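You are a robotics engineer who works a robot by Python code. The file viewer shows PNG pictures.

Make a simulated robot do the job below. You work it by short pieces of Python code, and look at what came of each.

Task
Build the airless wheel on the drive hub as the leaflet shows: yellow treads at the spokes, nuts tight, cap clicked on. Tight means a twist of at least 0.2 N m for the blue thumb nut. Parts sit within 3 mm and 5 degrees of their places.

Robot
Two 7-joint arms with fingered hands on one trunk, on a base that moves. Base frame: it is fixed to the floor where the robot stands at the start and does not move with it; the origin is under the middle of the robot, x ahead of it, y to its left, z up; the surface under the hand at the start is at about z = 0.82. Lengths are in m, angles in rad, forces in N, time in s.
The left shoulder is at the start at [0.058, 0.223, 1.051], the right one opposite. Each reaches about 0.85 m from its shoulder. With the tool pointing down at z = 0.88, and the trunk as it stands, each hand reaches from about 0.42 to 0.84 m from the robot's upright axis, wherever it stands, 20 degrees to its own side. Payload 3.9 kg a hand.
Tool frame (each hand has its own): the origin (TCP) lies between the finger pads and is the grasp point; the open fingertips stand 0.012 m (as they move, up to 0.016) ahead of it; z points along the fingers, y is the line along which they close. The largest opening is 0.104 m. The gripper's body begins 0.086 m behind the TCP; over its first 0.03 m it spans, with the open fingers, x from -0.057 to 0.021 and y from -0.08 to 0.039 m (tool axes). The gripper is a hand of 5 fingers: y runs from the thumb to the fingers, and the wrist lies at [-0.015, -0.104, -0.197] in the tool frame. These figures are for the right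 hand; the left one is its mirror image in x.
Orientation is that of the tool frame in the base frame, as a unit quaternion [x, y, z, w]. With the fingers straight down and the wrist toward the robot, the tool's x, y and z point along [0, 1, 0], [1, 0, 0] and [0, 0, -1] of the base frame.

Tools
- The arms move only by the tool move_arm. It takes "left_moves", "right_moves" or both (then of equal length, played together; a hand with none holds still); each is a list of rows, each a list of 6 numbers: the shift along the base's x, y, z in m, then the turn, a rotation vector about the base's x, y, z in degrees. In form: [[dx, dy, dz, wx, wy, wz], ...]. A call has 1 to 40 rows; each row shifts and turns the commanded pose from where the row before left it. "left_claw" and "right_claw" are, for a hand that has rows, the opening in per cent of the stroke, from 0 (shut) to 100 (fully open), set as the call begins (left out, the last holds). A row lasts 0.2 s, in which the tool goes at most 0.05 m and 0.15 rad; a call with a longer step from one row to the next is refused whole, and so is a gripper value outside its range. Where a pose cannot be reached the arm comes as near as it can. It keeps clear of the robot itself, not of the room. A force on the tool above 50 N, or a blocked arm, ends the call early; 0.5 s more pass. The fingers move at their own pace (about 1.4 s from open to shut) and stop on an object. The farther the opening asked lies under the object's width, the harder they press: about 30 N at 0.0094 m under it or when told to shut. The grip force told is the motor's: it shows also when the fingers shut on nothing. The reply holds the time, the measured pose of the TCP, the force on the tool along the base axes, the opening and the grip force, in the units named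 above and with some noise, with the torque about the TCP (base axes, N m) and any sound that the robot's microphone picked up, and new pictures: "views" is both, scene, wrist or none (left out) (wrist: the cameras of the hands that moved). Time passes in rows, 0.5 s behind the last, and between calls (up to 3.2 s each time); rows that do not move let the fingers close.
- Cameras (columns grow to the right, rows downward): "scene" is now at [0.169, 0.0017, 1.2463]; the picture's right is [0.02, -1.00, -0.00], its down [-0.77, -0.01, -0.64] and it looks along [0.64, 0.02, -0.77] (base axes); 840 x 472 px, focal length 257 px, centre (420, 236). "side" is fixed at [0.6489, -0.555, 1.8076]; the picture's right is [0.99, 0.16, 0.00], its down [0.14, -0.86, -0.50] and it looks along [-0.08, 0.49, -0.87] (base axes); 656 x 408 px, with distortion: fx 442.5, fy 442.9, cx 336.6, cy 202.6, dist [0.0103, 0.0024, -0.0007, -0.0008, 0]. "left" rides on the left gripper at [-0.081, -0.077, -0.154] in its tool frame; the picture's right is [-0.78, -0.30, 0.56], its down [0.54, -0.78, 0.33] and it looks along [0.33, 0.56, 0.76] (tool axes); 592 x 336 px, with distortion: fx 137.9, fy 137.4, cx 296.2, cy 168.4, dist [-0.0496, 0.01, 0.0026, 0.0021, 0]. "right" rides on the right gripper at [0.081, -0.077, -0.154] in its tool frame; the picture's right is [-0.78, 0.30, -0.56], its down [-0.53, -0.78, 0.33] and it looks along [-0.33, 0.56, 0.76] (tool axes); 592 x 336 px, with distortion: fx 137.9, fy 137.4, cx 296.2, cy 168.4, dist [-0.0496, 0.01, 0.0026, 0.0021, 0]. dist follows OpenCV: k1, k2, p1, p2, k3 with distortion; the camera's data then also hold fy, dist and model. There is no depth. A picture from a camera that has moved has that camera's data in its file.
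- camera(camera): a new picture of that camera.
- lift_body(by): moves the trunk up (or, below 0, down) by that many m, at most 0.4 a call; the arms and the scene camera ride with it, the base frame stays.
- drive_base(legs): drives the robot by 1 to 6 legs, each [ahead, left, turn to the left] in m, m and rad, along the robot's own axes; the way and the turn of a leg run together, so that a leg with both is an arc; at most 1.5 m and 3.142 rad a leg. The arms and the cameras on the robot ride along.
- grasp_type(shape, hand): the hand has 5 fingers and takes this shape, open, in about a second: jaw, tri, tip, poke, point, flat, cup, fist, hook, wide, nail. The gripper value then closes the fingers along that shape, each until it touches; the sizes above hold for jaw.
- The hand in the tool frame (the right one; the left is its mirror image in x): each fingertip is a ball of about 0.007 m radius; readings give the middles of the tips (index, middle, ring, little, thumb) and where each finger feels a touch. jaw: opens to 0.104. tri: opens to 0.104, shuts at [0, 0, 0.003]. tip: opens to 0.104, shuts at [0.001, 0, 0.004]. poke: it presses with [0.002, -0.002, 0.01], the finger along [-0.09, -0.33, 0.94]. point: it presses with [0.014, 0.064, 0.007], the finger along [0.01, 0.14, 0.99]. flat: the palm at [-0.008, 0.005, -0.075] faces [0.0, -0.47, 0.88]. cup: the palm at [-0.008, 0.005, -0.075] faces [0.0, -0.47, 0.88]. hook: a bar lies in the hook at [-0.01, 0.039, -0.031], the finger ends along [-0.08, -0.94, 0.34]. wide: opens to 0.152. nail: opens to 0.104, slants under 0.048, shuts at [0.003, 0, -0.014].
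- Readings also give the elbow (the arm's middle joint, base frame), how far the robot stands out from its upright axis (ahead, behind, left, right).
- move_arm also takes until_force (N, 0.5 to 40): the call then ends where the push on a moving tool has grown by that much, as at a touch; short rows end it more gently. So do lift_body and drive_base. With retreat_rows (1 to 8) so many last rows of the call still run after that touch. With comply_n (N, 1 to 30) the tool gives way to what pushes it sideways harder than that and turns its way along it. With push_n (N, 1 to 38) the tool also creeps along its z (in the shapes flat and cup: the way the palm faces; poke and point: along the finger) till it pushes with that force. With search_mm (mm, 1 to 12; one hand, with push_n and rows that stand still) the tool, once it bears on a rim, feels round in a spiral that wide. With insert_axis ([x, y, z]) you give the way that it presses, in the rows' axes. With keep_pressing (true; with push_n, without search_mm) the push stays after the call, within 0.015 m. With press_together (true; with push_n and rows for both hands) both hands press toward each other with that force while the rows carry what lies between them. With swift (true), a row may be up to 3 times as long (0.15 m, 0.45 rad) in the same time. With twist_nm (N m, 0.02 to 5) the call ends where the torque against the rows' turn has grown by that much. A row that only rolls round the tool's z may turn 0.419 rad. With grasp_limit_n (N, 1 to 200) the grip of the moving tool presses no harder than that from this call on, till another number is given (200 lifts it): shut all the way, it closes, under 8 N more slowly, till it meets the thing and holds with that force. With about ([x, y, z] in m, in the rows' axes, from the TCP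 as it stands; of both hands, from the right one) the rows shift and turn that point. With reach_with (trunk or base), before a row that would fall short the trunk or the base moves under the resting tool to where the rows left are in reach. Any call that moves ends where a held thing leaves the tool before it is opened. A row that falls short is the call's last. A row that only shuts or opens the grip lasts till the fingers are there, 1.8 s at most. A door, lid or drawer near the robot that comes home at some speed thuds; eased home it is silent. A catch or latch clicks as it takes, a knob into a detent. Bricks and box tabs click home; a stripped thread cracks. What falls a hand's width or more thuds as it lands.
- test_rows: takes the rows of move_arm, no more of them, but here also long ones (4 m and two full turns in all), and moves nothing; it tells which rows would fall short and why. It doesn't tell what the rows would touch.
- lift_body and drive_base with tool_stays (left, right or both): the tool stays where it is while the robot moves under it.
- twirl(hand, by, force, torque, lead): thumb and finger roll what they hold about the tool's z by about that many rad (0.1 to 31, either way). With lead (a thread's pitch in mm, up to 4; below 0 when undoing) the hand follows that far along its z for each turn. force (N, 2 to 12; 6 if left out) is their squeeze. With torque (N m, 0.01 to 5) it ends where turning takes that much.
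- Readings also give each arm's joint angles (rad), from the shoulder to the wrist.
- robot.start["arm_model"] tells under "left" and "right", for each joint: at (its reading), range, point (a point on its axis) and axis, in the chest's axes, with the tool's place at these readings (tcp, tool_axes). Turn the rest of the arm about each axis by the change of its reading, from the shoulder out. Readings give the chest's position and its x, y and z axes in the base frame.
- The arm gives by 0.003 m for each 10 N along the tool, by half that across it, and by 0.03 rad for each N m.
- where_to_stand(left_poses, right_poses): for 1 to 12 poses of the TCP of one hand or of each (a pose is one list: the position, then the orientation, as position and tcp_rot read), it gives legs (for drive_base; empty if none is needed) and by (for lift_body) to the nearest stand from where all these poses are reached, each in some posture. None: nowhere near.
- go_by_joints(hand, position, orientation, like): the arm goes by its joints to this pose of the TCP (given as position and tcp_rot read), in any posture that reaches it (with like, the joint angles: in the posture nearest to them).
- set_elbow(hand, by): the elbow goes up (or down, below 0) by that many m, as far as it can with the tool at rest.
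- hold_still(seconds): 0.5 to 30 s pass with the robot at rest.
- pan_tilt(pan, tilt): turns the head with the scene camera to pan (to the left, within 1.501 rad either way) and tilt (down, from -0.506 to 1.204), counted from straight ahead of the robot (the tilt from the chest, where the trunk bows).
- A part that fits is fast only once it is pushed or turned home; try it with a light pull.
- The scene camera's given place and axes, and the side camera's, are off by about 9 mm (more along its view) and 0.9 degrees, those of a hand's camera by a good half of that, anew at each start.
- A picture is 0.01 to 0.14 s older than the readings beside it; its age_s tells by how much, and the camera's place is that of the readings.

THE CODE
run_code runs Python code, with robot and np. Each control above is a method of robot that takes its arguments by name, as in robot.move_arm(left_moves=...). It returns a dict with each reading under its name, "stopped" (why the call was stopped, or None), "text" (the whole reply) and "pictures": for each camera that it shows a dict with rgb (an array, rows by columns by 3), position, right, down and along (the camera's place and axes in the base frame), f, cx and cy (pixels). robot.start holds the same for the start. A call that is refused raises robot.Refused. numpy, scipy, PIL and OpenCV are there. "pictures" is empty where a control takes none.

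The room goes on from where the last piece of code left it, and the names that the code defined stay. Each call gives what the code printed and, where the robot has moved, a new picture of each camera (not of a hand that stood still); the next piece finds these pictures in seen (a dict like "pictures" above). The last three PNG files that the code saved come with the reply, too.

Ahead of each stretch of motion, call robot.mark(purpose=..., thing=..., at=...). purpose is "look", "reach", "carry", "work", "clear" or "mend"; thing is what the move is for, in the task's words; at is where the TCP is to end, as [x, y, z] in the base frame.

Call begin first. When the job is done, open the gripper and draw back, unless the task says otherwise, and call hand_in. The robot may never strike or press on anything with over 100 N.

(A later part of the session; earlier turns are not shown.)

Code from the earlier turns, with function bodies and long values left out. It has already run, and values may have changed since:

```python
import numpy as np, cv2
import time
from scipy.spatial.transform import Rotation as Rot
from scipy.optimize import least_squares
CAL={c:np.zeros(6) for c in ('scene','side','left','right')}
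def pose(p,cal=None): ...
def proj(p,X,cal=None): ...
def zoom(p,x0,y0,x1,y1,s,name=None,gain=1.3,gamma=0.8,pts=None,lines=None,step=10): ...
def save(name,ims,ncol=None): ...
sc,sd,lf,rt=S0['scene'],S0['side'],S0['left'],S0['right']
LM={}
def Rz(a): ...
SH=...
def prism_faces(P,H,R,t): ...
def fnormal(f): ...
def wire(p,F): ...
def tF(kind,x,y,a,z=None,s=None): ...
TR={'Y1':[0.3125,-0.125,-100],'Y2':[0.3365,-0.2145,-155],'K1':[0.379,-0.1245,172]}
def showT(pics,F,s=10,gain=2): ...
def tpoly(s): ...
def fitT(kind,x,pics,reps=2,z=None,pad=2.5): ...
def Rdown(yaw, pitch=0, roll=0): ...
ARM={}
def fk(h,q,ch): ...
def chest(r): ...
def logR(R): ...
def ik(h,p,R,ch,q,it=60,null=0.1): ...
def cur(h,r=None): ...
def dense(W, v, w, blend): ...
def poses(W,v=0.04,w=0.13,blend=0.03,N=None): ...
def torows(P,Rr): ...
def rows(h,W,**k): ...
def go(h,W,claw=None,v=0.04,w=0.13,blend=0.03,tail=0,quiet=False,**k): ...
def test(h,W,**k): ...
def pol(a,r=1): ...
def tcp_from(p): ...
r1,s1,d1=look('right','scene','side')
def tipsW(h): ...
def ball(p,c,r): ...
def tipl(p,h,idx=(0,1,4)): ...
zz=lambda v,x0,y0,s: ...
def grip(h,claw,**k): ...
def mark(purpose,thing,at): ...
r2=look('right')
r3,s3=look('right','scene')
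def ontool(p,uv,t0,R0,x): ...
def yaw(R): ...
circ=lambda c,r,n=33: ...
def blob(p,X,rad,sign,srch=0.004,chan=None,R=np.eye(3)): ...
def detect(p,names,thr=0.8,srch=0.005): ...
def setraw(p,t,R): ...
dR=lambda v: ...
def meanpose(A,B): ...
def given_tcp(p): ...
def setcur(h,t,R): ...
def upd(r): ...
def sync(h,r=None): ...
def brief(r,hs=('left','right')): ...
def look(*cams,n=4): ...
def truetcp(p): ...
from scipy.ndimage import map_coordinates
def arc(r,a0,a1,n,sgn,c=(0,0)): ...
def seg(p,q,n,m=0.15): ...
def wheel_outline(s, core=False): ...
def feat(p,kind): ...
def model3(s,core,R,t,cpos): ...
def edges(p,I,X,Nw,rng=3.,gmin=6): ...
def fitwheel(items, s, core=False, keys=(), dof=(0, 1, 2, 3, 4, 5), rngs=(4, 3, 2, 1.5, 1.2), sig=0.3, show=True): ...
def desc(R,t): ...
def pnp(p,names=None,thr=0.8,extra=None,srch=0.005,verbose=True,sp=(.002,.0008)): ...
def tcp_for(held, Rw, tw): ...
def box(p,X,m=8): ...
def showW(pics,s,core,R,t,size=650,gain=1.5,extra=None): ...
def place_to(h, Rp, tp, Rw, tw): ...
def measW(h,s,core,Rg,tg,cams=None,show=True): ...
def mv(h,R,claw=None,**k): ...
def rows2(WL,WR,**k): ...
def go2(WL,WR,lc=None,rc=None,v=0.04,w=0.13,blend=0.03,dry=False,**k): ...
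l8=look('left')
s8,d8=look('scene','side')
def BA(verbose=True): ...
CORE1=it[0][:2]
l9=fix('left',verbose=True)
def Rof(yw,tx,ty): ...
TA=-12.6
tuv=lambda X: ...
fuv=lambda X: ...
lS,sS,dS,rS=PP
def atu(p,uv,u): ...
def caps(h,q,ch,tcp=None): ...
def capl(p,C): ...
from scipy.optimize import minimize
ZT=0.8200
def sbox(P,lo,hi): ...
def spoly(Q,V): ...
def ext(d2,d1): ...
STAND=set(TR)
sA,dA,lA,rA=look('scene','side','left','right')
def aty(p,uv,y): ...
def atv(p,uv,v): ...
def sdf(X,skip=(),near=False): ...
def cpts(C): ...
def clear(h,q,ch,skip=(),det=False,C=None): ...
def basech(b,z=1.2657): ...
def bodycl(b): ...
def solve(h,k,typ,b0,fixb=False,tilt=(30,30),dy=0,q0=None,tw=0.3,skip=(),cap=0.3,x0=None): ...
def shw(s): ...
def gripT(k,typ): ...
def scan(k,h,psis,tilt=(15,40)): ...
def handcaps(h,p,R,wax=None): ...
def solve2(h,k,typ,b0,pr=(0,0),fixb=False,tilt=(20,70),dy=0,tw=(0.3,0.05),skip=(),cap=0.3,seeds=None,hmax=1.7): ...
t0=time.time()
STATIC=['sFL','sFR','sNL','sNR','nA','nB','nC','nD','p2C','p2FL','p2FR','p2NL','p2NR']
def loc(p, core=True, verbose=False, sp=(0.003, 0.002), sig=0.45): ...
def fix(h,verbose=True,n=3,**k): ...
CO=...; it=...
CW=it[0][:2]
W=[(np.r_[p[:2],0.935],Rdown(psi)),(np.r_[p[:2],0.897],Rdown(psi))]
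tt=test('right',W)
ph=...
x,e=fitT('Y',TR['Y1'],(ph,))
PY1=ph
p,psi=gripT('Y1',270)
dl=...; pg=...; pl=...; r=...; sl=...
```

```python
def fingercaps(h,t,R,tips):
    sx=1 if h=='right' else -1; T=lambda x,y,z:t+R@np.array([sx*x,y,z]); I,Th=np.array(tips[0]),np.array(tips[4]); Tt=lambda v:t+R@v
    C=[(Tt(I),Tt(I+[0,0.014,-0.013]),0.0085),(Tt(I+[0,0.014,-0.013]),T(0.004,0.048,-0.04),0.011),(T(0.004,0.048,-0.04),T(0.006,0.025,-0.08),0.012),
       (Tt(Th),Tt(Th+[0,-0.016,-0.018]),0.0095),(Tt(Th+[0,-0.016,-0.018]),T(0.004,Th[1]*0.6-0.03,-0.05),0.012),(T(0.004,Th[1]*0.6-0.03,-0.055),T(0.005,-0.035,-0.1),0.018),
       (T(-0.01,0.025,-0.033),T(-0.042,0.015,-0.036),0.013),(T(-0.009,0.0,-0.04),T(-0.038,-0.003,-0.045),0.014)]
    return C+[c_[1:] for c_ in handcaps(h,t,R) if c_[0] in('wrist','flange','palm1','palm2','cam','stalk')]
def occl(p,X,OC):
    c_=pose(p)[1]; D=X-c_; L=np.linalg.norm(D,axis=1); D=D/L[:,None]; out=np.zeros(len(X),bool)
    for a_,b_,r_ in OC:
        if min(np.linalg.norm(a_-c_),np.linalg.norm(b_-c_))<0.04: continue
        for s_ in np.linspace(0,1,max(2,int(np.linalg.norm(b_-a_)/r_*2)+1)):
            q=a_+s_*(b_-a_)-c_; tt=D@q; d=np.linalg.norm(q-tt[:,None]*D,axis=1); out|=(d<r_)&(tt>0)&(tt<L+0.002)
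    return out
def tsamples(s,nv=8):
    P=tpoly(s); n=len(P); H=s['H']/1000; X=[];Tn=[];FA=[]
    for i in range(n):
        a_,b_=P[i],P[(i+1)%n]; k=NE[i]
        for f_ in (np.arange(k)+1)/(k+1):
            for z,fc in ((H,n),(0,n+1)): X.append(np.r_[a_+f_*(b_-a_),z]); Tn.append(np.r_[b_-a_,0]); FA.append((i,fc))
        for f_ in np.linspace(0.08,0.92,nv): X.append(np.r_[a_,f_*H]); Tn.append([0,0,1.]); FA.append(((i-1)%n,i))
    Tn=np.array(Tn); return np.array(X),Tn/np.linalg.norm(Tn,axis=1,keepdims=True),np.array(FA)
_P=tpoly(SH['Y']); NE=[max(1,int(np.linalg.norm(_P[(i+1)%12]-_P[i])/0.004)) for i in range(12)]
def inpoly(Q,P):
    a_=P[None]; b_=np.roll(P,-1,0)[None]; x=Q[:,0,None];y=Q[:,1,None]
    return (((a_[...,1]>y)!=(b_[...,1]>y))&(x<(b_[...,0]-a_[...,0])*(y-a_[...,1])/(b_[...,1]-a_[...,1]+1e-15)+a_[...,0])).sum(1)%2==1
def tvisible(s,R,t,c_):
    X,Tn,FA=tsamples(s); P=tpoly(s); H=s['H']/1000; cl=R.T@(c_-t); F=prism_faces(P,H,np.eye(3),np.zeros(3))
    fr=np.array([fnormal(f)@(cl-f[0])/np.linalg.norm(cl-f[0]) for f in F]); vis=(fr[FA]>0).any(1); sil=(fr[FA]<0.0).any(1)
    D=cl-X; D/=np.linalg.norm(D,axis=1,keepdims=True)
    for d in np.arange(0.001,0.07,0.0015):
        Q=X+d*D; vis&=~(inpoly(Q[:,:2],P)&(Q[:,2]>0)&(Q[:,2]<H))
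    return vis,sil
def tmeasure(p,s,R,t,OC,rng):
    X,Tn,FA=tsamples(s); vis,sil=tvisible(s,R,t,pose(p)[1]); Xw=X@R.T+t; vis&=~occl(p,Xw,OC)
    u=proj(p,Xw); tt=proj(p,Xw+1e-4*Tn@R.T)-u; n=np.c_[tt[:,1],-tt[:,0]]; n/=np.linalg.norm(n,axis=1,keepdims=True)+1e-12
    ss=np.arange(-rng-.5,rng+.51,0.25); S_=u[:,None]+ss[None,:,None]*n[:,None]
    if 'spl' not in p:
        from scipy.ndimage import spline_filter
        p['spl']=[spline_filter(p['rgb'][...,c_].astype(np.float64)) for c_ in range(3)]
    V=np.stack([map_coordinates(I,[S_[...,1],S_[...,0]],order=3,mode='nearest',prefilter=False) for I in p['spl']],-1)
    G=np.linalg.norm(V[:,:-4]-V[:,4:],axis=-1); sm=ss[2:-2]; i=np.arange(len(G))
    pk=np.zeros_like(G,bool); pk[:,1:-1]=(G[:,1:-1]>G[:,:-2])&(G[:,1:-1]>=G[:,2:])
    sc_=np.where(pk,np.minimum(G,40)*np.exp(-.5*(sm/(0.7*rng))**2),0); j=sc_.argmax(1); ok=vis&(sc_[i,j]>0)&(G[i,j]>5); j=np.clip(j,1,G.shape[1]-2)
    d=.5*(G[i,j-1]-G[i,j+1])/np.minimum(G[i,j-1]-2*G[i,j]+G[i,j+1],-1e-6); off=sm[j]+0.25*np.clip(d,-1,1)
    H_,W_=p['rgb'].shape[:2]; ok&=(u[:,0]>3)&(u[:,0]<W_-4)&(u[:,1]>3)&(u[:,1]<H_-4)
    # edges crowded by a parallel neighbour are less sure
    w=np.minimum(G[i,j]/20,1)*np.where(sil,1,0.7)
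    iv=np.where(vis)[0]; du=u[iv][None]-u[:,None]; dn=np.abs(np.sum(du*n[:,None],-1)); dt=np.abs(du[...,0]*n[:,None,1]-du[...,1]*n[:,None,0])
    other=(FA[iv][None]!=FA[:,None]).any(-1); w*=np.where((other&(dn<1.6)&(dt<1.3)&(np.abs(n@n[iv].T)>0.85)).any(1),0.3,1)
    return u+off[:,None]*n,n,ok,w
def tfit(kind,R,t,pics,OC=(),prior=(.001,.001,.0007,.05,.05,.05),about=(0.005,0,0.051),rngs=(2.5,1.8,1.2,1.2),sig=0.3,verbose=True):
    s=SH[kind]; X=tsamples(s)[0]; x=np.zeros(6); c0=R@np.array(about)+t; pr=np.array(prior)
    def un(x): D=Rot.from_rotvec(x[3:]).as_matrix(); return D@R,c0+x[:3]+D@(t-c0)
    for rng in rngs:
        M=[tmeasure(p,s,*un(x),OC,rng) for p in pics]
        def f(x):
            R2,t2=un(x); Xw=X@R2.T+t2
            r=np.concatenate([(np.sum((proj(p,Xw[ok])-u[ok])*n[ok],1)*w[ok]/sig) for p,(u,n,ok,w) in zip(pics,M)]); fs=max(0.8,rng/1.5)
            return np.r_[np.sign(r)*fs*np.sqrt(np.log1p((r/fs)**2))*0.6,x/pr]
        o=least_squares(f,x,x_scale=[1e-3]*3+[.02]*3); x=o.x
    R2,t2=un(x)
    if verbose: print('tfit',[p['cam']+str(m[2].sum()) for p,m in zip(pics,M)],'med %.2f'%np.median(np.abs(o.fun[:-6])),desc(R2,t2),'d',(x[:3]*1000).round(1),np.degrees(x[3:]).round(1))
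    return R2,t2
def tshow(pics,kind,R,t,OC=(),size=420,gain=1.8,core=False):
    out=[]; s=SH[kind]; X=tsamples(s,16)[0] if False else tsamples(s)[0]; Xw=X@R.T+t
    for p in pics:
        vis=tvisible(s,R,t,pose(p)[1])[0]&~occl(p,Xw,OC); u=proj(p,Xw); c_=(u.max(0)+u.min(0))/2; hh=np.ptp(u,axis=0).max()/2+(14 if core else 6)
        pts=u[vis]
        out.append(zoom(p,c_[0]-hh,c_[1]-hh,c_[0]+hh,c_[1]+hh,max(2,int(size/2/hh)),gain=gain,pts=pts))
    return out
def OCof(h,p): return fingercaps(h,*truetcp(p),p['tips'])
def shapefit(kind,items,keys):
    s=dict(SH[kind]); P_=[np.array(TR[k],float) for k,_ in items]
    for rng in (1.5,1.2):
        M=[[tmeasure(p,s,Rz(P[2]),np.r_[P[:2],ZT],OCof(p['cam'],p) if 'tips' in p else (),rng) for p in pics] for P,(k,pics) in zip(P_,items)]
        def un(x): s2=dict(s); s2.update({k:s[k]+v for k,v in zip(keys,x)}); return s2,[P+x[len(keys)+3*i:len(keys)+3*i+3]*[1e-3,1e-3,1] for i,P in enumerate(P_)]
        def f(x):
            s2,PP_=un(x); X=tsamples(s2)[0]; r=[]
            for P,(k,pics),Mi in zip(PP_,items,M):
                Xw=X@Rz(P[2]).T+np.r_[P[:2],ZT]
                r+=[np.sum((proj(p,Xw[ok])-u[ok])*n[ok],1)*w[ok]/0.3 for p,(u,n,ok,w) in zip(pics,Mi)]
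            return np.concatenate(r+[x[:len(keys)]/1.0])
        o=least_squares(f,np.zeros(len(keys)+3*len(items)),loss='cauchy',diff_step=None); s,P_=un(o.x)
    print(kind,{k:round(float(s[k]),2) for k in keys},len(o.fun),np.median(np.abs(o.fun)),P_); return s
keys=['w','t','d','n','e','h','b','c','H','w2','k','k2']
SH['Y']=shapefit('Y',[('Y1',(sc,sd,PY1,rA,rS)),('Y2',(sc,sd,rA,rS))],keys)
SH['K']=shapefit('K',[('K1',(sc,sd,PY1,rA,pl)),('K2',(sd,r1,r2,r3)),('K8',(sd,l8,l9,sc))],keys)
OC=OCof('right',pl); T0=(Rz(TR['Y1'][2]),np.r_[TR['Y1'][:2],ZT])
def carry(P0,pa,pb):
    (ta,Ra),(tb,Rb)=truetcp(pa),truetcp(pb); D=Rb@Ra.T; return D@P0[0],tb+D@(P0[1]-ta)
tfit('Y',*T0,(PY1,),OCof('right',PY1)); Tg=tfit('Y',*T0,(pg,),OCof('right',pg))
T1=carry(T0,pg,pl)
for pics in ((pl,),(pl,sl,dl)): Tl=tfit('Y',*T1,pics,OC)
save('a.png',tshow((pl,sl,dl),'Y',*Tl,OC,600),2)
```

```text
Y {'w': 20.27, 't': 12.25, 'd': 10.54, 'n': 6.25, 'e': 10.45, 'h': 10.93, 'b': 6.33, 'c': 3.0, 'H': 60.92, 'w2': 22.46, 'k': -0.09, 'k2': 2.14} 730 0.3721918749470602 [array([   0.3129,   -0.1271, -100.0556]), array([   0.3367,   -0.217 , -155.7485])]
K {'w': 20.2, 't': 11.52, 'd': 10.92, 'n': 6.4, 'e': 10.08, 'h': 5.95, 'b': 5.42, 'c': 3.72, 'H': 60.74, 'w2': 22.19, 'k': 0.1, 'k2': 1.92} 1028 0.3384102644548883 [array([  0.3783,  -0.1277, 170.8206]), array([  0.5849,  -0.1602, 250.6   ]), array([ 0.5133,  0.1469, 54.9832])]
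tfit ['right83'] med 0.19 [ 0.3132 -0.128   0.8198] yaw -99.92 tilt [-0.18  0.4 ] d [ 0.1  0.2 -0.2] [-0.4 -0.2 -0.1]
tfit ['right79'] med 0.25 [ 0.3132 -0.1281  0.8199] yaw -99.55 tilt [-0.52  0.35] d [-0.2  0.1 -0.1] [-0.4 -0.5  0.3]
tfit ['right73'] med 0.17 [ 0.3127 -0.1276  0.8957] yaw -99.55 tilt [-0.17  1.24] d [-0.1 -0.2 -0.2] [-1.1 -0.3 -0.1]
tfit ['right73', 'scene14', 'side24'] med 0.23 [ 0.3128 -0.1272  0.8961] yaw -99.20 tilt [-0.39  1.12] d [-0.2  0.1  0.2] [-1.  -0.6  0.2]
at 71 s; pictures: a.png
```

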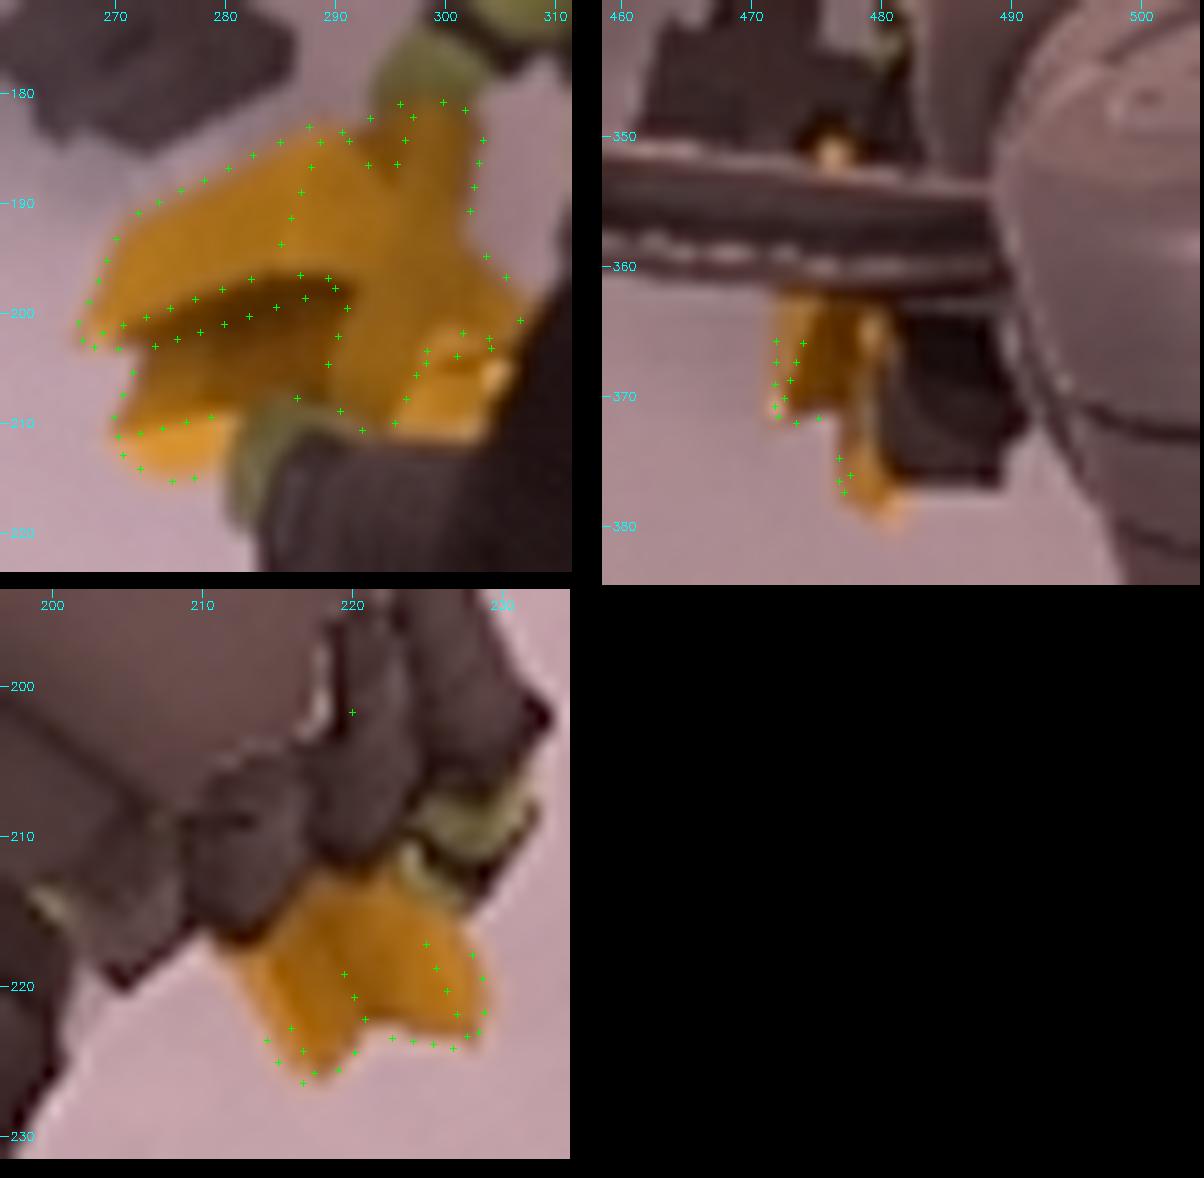

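```python
R0=0.086
def slot(a,dz=0):
    a=np.degrees(np.arctan2(CW[0][1,0],CW[0][0,0]))+round((a-32.3)/30)*30
    return Rz(a),np.r_[CW[1][:2]+pol(a,R0),CW[1][2]+dz]
def inhand(T,p): t,R=truetcp(p); return R.T@T[0],R.T@(T[1]-t)
def slerr(T,a):
    Rs,ts=slot(a); d=Rs.T@(T[1]+T[0]@[-0.005,0,0]-ts-Rs@[-0.005,0,0]); rv=np.degrees(Rs.T@logR(T[0]@Rs.T))
    return 'rad %.2f tan %.2f z %.1f | tilt-rad-axis %.1f tilt-tan-axis %.1f yaw %.1f'%(*(d*1000),*rv),d,rv
def meas(h,kind,held,a,others=('scene','side'),show=True,prior=(.0006,.0006,.0006,.03,.03,.03)):
    p=fix(h,n=4,verbose=False); t,R=truetcp(p); T=(R@held[0],t+R@held[1]); OC=OCof(h,p); Q=[look(c_,n=3) for c_ in others]
    for q in Q: loc(q)
    T1=tfit(kind,*T,(p,),OC,prior=prior,verbose=False); T2=tfit(kind,*T,[p]+Q,OC,prior=prior,verbose=False)
    print(' kept ',slerr(T,a)[0]); print(' hand ',slerr(T1,a)[0]); print(' all  ',slerr(T2,a)[0])
    if show: save('a.png',tshow([p]+Q,kind,*T2,OC,600,core=True),2)
    return T2,p
held=inhand(Tl,pl); a_s=32.3
A=tcp_for(held,*slot(a_s,0.035)); B=tcp_for(held,*slot(a_s,0.005)); t,R=cur('right')
W=[(np.r_[t[0]+0.02,t[1]+0.01,1.0],Rz(10)@R),(np.r_[0.42,-0.04,1.02],Rz(70)@R),A,B]
tt=test('right',W+[tcp_for(held,*slot(a_s,-0.06))])
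if 'every row' in tt['text']:
    r=go('right',W,blend=0.02)
    T,pm=meas('right','Y',held,a_s,('scene','side','left'))
```

```text
every row is in reach
right fingertips at the last pose, as now bent (base frame): [[0.477, 0.092, 0.915], [0.499, 0.075, 0.977], [0.514, 0.081, 0.984], [0.525, 0.087, 0.989], [0.504, 0.048, 0.917]]
t 76.0 stopped: None
  right [0.4889 0.0706 0.9843] (raw-) [1.4 0.4 1.2] yaw 121.8 z [-0.013 -0.017 -1.   ] F [-0.1, -1.1, -0.6] M [0.02, -0.01, 0.02] w 0.0373 g 7.5 
    q [1.422, 0.023, -1.583, 0.819, 2.112, -1.346, -1.428] elb [0.3351, -0.21, 1.219]
  * right_touch [[-0.0019, 0.0208, 0.0045], None, None, None, [-0.0016, -0.0222, 0.0033]]
    err mm [-1.9933 -2.9079 -0.3644] deg [ 0.04  0.28 -0.21] rows 21
 kept  rad -0.38 tan -0.40 z 5.3 | tilt-rad-axis 0.4 tilt-tan-axis -0.0 yaw -0.3
 hand  rad -0.05 tan -0.74 z 5.2 | tilt-rad-axis 0.1 tilt-tan-axis -0.2 yaw -1.0
 all   rad 0.14 tan -0.52 z 5.0 | tilt-rad-axis 0.1 tilt-tan-axis -0.3 yaw -1.3
at 76 s; pictures: scene, right, side, a.png
```

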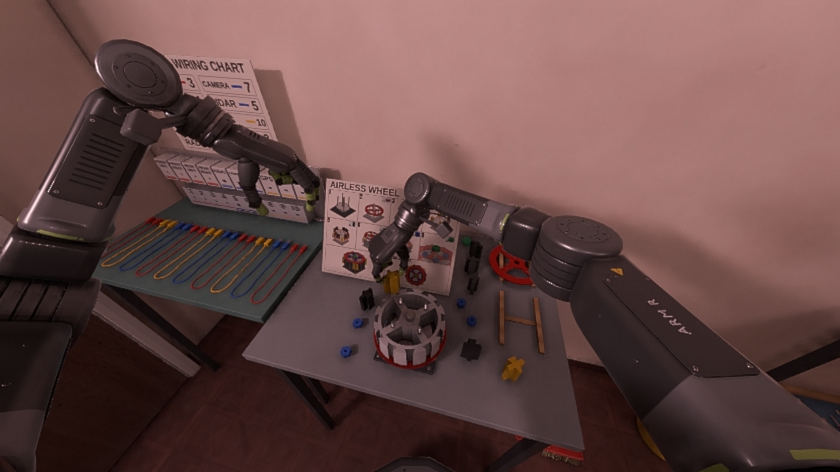

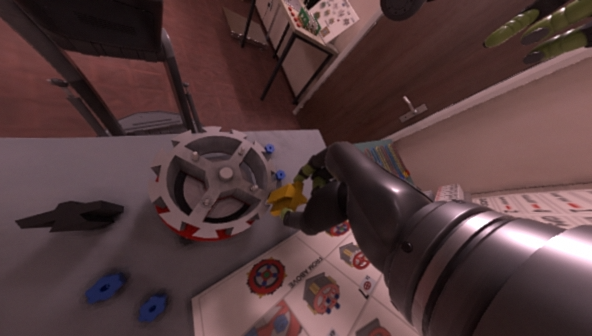

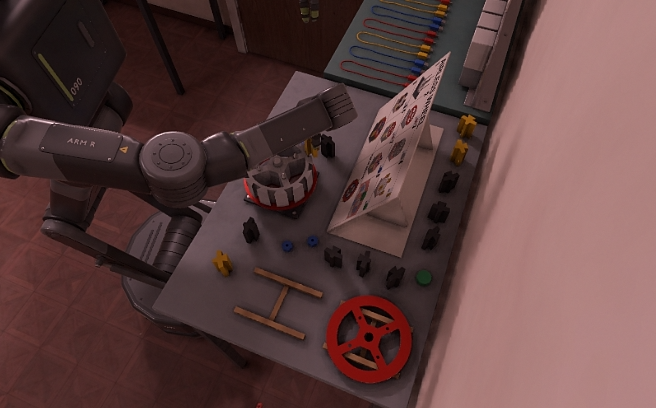

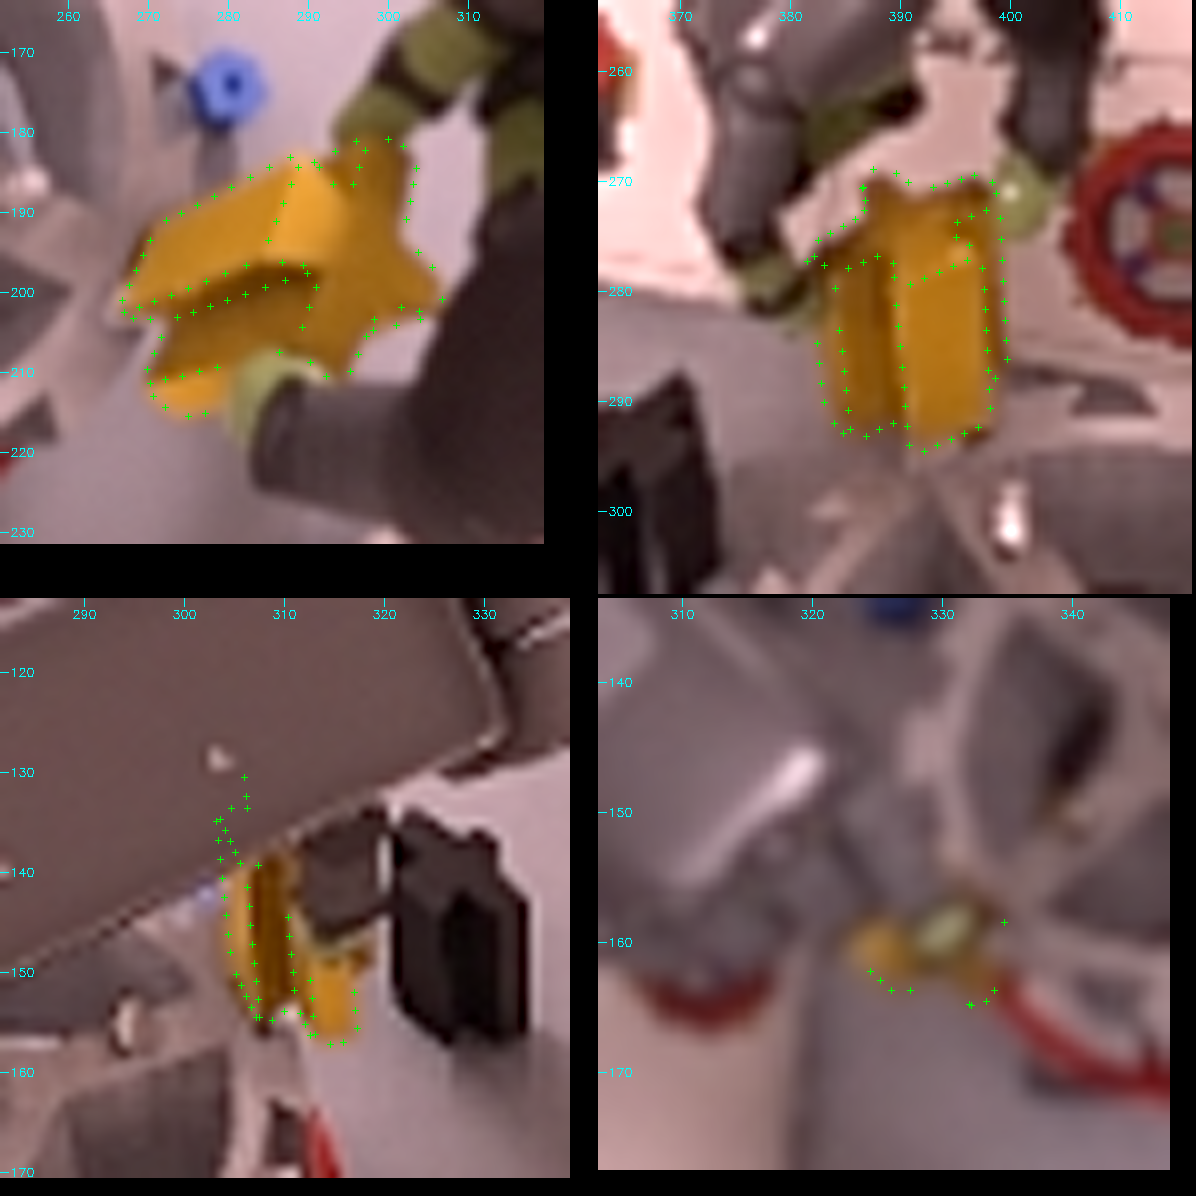

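```python
def step(h,T,a,dz,n=3,**k):
    # straight to the slot line at height dz, in n rows
    t,R=cur(h); t2,R2=place_to(h,*T,*slot(a,dz)); d=np.r_[t2-t,np.degrees(logR(R2@R.T))]
    wts=np.array([0.4,0.35,0.25]) if n==3 else np.ones(n)/n
    return mv(h,[d*w_ for w_ in wts],**k)
mark('work','yellow tread',[0.492,0.072,0.93])
held=inhand(T,pm)
r=step('right',T,a_s,0.0012)
T,pm=meas('right','Y',held,a_s,show=False)
```

```text
t 77.6 stopped: None
  right [0.4887 0.0711 0.9798] (raw-) [ 0.8 -0.8  1. ] yaw 122.9 z [-0.015 -0.019 -1.   ] F [-0.2, -0.3, -0.3] M [0.01, 0.02, -0.01] w 0.0373 g 7.8 
    q [1.415, 0.007, -1.583, 0.789, 2.108, -1.363, -1.456] elb [0.3351, -0.2038, 1.217]
  * right_touch [[-0.0012, 0.0216, 0.0039], None, None, None, [-0.0012, -0.0218, 0.0038]]
 kept  rad -0.15 tan -0.19 z 0.0 | tilt-rad-axis -0.0 tilt-tan-axis -0.0 yaw -0.1
 hand  rad 0.01 tan -0.20 z -0.1 | tilt-rad-axis 0.0 tilt-tan-axis -0.2 yaw 0.2
 all   rad 0.07 tan -0.28 z -0.2 | tilt-rad-axis -0.2 tilt-tan-axis -0.2 yaw -0.0
at 78 s; pictures: scene, right, side
```

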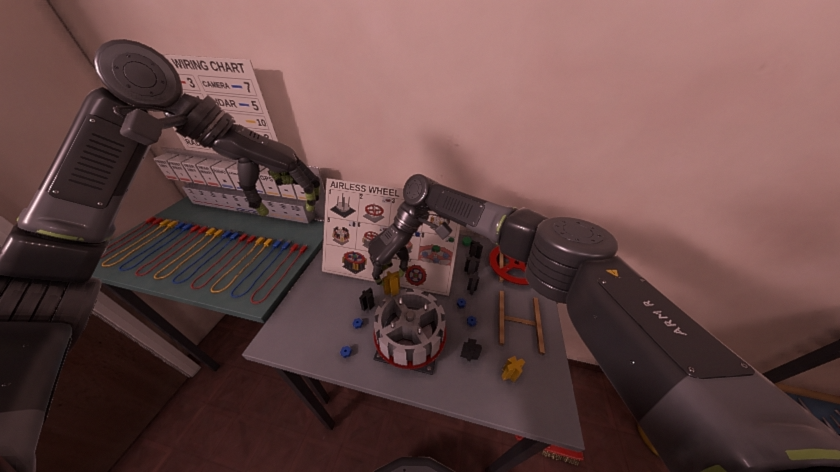

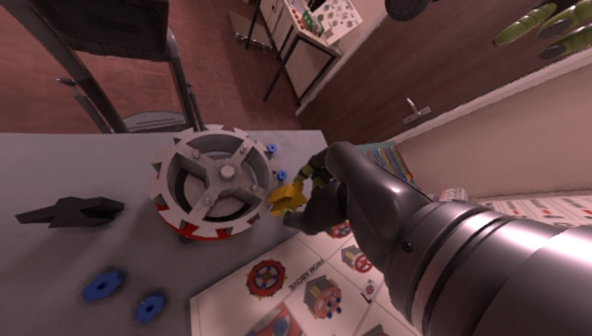

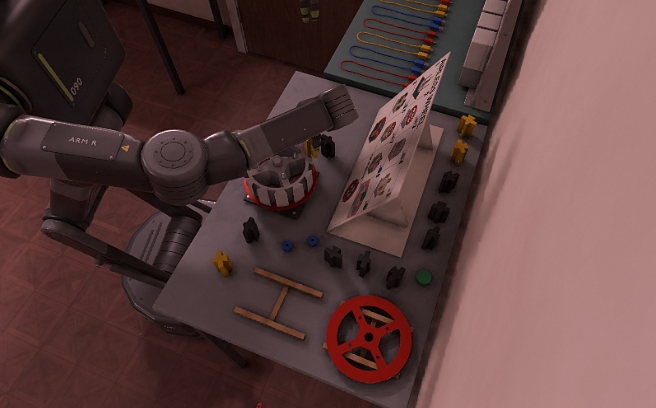

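```python
held=inhand(T,pm)
r=step('right',T,a_s,-0.006,n=6,until_force=2)
T,pm=meas('right','Y',held,a_s,prior=(.002,.002,.002,.1,.1,.1))
```

```text
t 79.1 stopped: None
  right [0.4897 0.0722 0.974 ] (raw-) [ 0.5 -0.6  0.1] yaw 122.9 z [-0.014 -0.019 -1.   ] F [0.6, -0.2, 0.4] M [0.01, 0.02, 0.03] w 0.0373 g 7.8 
    q [1.405, -0.002, -1.581, 0.771, 2.103, -1.363, -1.466] elb [0.3314, -0.2018, 1.2139]
  * right_touch [[-0.0006, 0.0206, 0.0042], None, None, None, [-0.0015, -0.0226, 0.0031]]
 kept  rad 0.84 tan -0.23 z -5.3 | tilt-rad-axis -0.2 tilt-tan-axis -0.1 yaw -0.0
 hand  rad 0.73 tan -0.05 z -5.8 | tilt-rad-axis -0.1 tilt-tan-axis 0.2 yaw 0.8
 all   rad 0.50 tan -0.40 z -5.8 | tilt-rad-axis -0.6 tilt-tan-axis 0.5 yaw 0.6
at 79 s; pictures: scene, right, side, a.png
```

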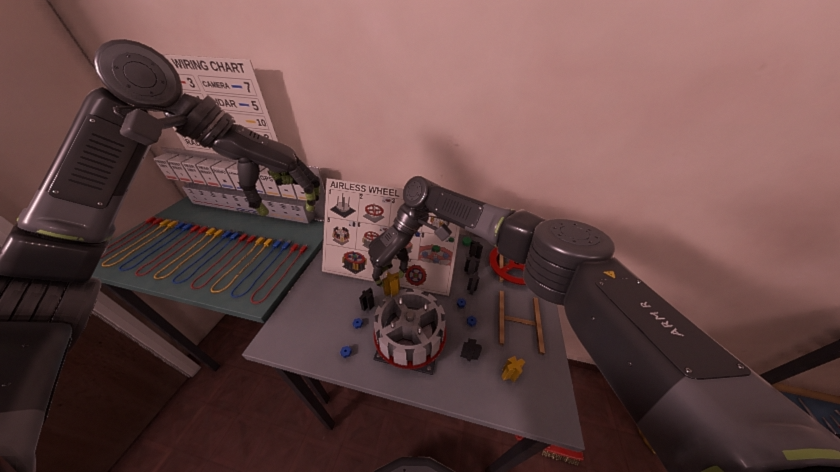

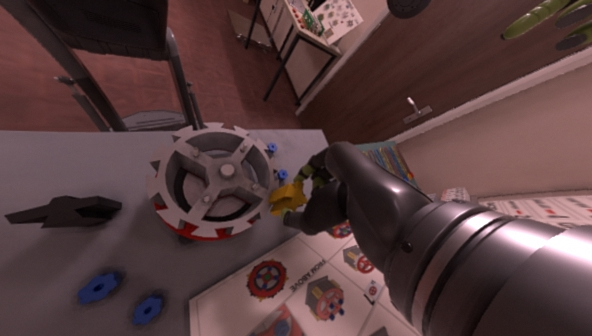

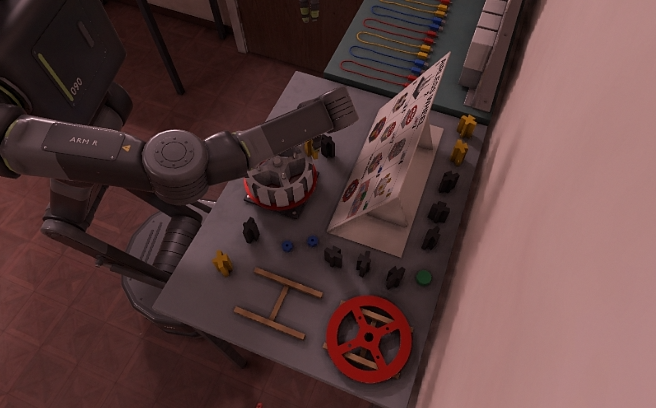

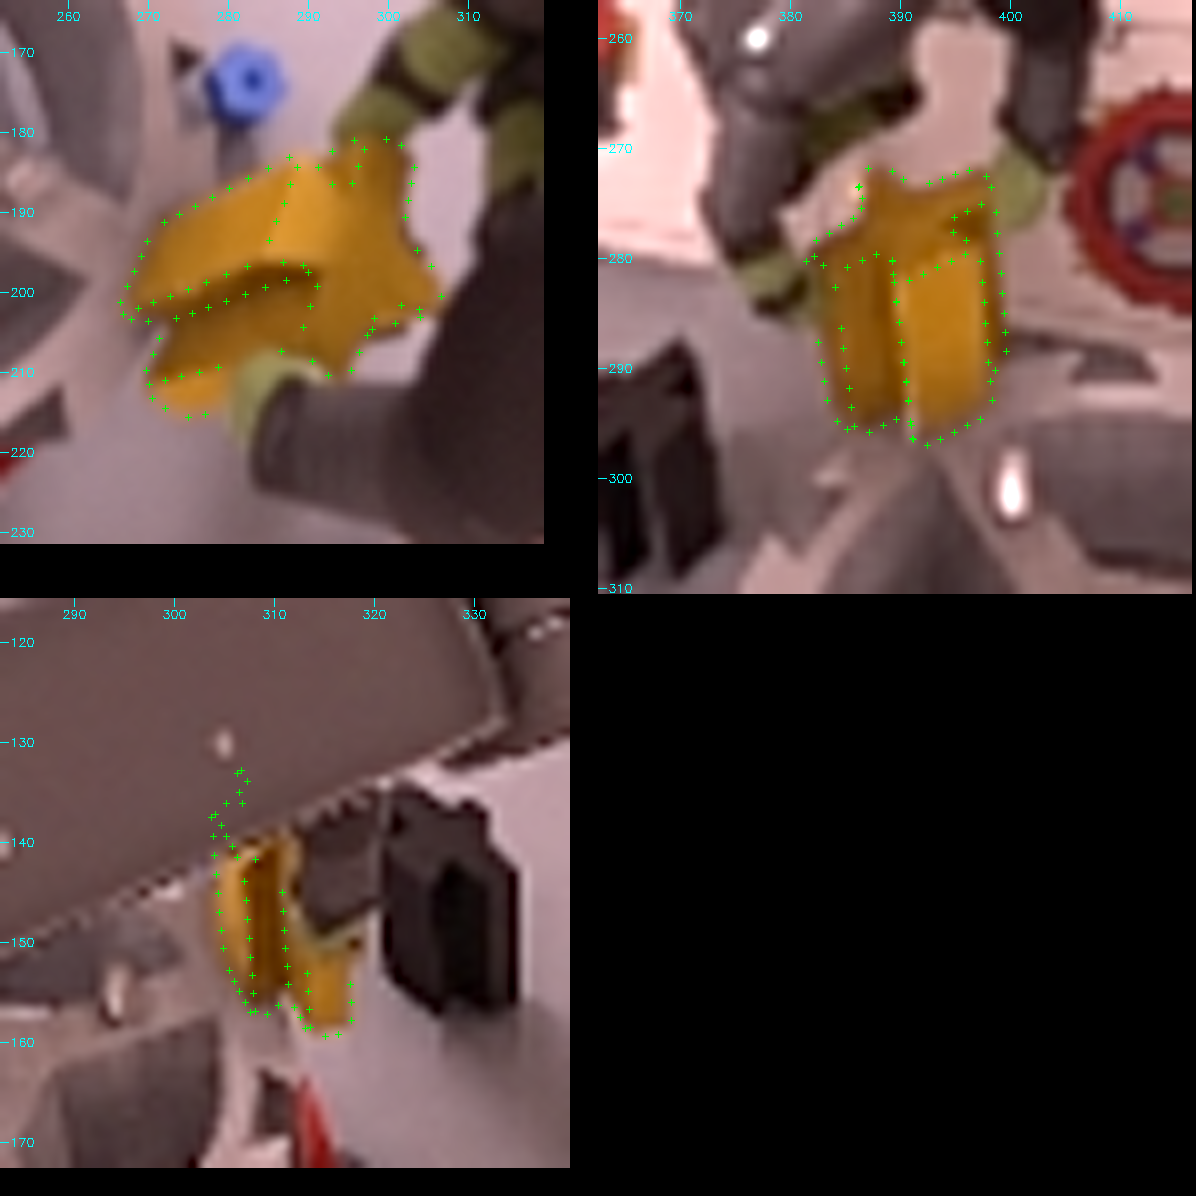

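```python
def slide(h,T,a,to=-0.060,uf=4,rate=0.0045):
    t,R=cur(h); z0=T[1][2]-CW[1][2]; Rs,ts=slot(a,to)
    # keep the hand's turn; put the pinch on the slot line
    top=T[1]+T[0]@[0.005,0,0.05]; d=ts+Rs@[0.005,0,0.05]-top
    n=int(np.ceil((abs(d[2])-0.006)/rate)); R_=[np.r_[d[:2]/3*(i<3),(d[2]+0.006)/n,0,0,0] for i in range(n)]+[[0,0,-0.002,0,0,0]]*3
    return mv(h,R_,until_force=uf)
held=inhand(T,pm)
r=slide('right',T,a_s)
p=fix('right'); t,R=truetcp(p); print(slerr((R@held[0],t+R@held[1]),a_s)[0])
zoom(p,200,130,340,260,7,'a.png',gain=1.6)
```

```text
t 82.3 stopped: None
  right [0.4889 0.0711 0.9199] (raw-) [ 1.1 -0.1  1.6] yaw 122.9 z [-0.02  -0.021 -1.   ] F [-0.6, -0.7, -0.7] M [0.0, 0.03, -0.02] w 0.0366 g 8.3 
    q [1.323, -0.054, -1.628, 0.644, 2.11, -1.326, -1.576] elb [0.3275, -0.1844, 1.1889]
  * right_touch [[-0.0009, 0.0215, 0.0044], None, None, None, [-0.002, -0.0223, 0.003]]
loc right ['nA'] edges 229 med 0.27 [-0.   0.8 -1.8  2.   0.7  1.7]
rad -0.46 tan -0.29 z -61.0 | tilt-rad-axis -0.8 tilt-tan-axis 0.7 yaw 0.7
at 82 s; pictures: scene, right, side, a.png
```

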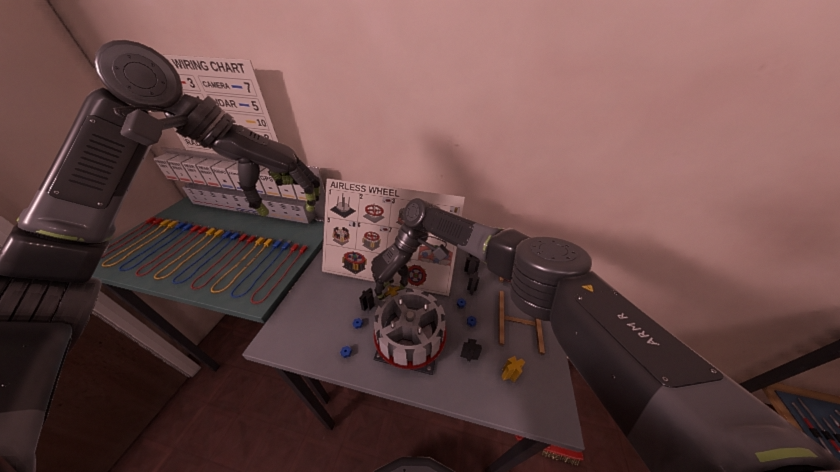

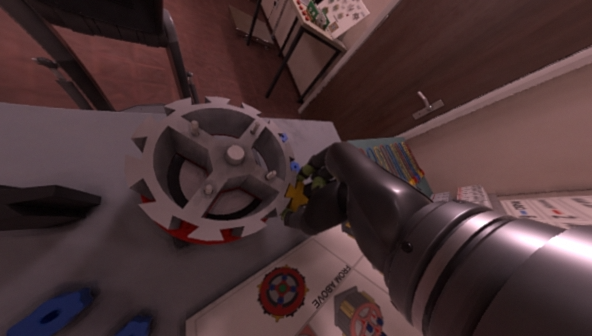

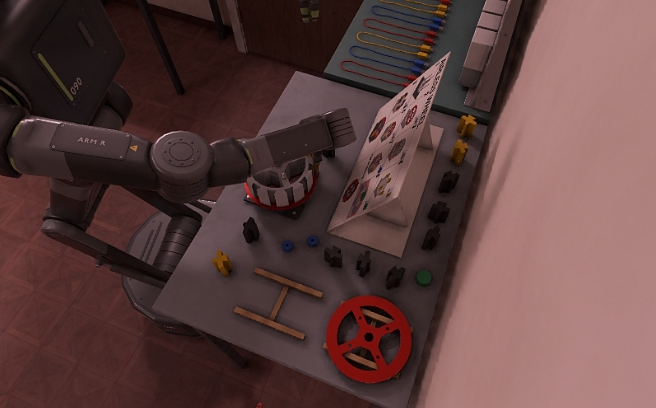

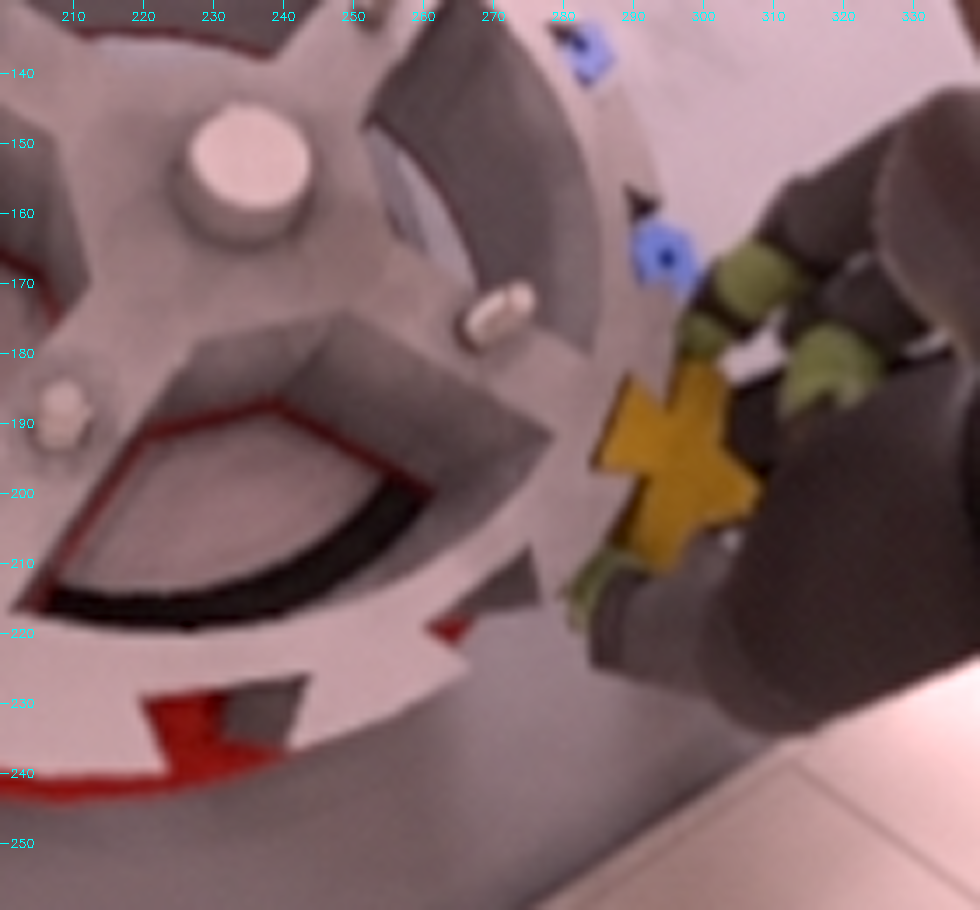

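```python
STAND.discard('Y1'); PLACED={32:'Y1'}
mark('clear','yellow tread',[0.49,0.07,0.985])
r=grip('right',50)
def gripP(k,typ,pitch=0,roll=0,depth=0.009,dy=0):
    x,y,a=TR[k]; s=SH[k[0]]; off=5.0 if typ%180 else (s['t']+s['h']-s['d'])/2
    R=Rdown(a-typ+dy,pitch,roll); c_=np.r_[np.array([x,y])+pol(a,off/1000),0.880-depth]
    return c_-R@[0,-0.0006,0.0035],R
g,Rg=gripP('Y2',180,15,0,0.012); t,R=cur('right')
W=[(np.r_[t[:2],0.985],R),(np.r_[0.42,-0.08,0.99],Rdown(75,7)),(g+[0,0,0.07],Rg),(g+[0,0,0.027],Rg)]
tt=test('right',W)
if 'every row' in tt['text']:
    mark('reach','yellow tread',g)
    r=go('right',W,claw=45,blend=0.02); print(r['right_fingertips'])
    ph=fix('right'); print(cur('right')[0],g)
    T0=tfit('Y',Rz(TR['Y2'][2]),np.r_[TR['Y2'][:2],ZT],(ph,),OCof('right',ph),prior=(.003,.003,.0001,.001,.001,.1))
    sl,dl=look('scene','side'); loc(sl); loc(dl)
    Ts=tfit('Y',*slot(32,-0.0604),(ph,sl,dl),prior=(.002,.002,.002,.02,.02,.05)); print(slerr(Ts,32)[0])
    save('a.png',tshow((ph,),'Y',*T0,size=600)+tshow((ph,sl,dl),'Y',*Ts,size=600),2)
```

```text
t 83.8 stopped: None
  right [0.489  0.0711 0.92  ] (raw-) [ 1.1 -0.   1.6] yaw 122.9 z [-0.02  -0.021 -1.   ] F [-0.2, 1.0, 0.5] M [-0.02, 0.0, 0.03] w 0.0519 g 0.1 
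    q [1.323, -0.054, -1.628, 0.646, 2.11, -1.325, -1.574] elb [0.3275, -0.1844, 1.1889]
  * right_mean force [0.08, 0.04, 0.0]
    tips [[0.0008, 0.0331, 0.0038], [-0.0094, -0.0036, -0.0483], [-0.0254, -0.0072, -0.0567], [-0.0358, -0.008, -0.0634], [0.0004, -0.0338, 0.0034]]
every row is in reach
right fingertips at the last pose, as now bent (base frame): [[0.361, -0.207, 0.903], [0.32, -0.235, 0.944], [0.322, -0.252, 0.952], [0.324, -0.263, 0.957], [0.302, -0.234, 0.887]]
t 88.6 stopped: None
  right [ 0.331  -0.2176  0.9   ] (raw-) [-0.7 -1.3  0.8] yaw 24.2 z [ 0.234  0.106 -0.966] F [-0.2, -0.9, 0.0] M [0.0, 0.01, 0.01] w 0.046 g 0.0 
    q [0.792, 1.337, -1.621, 2.334, -0.185, -0.674, 1.419] elb [0.0746, -0.5389, 1.201]
    err mm [0.0908 2.306  1.4845] deg [-0.01  0.1  -0.01] rows 18
[[0.0007, 0.0296, 0.004], [-0.0089, -0.0037, -0.0472], [-0.0247, -0.0076, -0.0554], [-0.0358, -0.0075, -0.0624], [0.0, -0.0307, 0.0026]]
loc right ['nD'] edges 220 med 0.26 [-0.7  0.  -1.2  0.4 -0.9 -0.1]
[ 0.3314 -0.2173  0.9008] [ 0.3309 -0.2199  0.8715]
tfit ['right67'] med 0.27 [ 0.3371 -0.2177  0.82  ] yaw -154.50 tilt [-0. -0.] d [ 0.2 -0.6 -0. ] [ 0.  -0.   1.3]
tfit ['right59', 'scene73', 'side87'] med 0.22 [0.4878 0.0696 0.8656] yaw 33.96 tilt [0.53 0.53] d [ 0.5  0.4 -0.4] [-0.5  0.5  1.6]
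rad -0.01 tan -0.33 z -60.7 | tilt-rad-axis -0.2 tilt-tan-axis 0.7 yaw 1.6
at 89 s; pictures: scene, right, side, a.png
```

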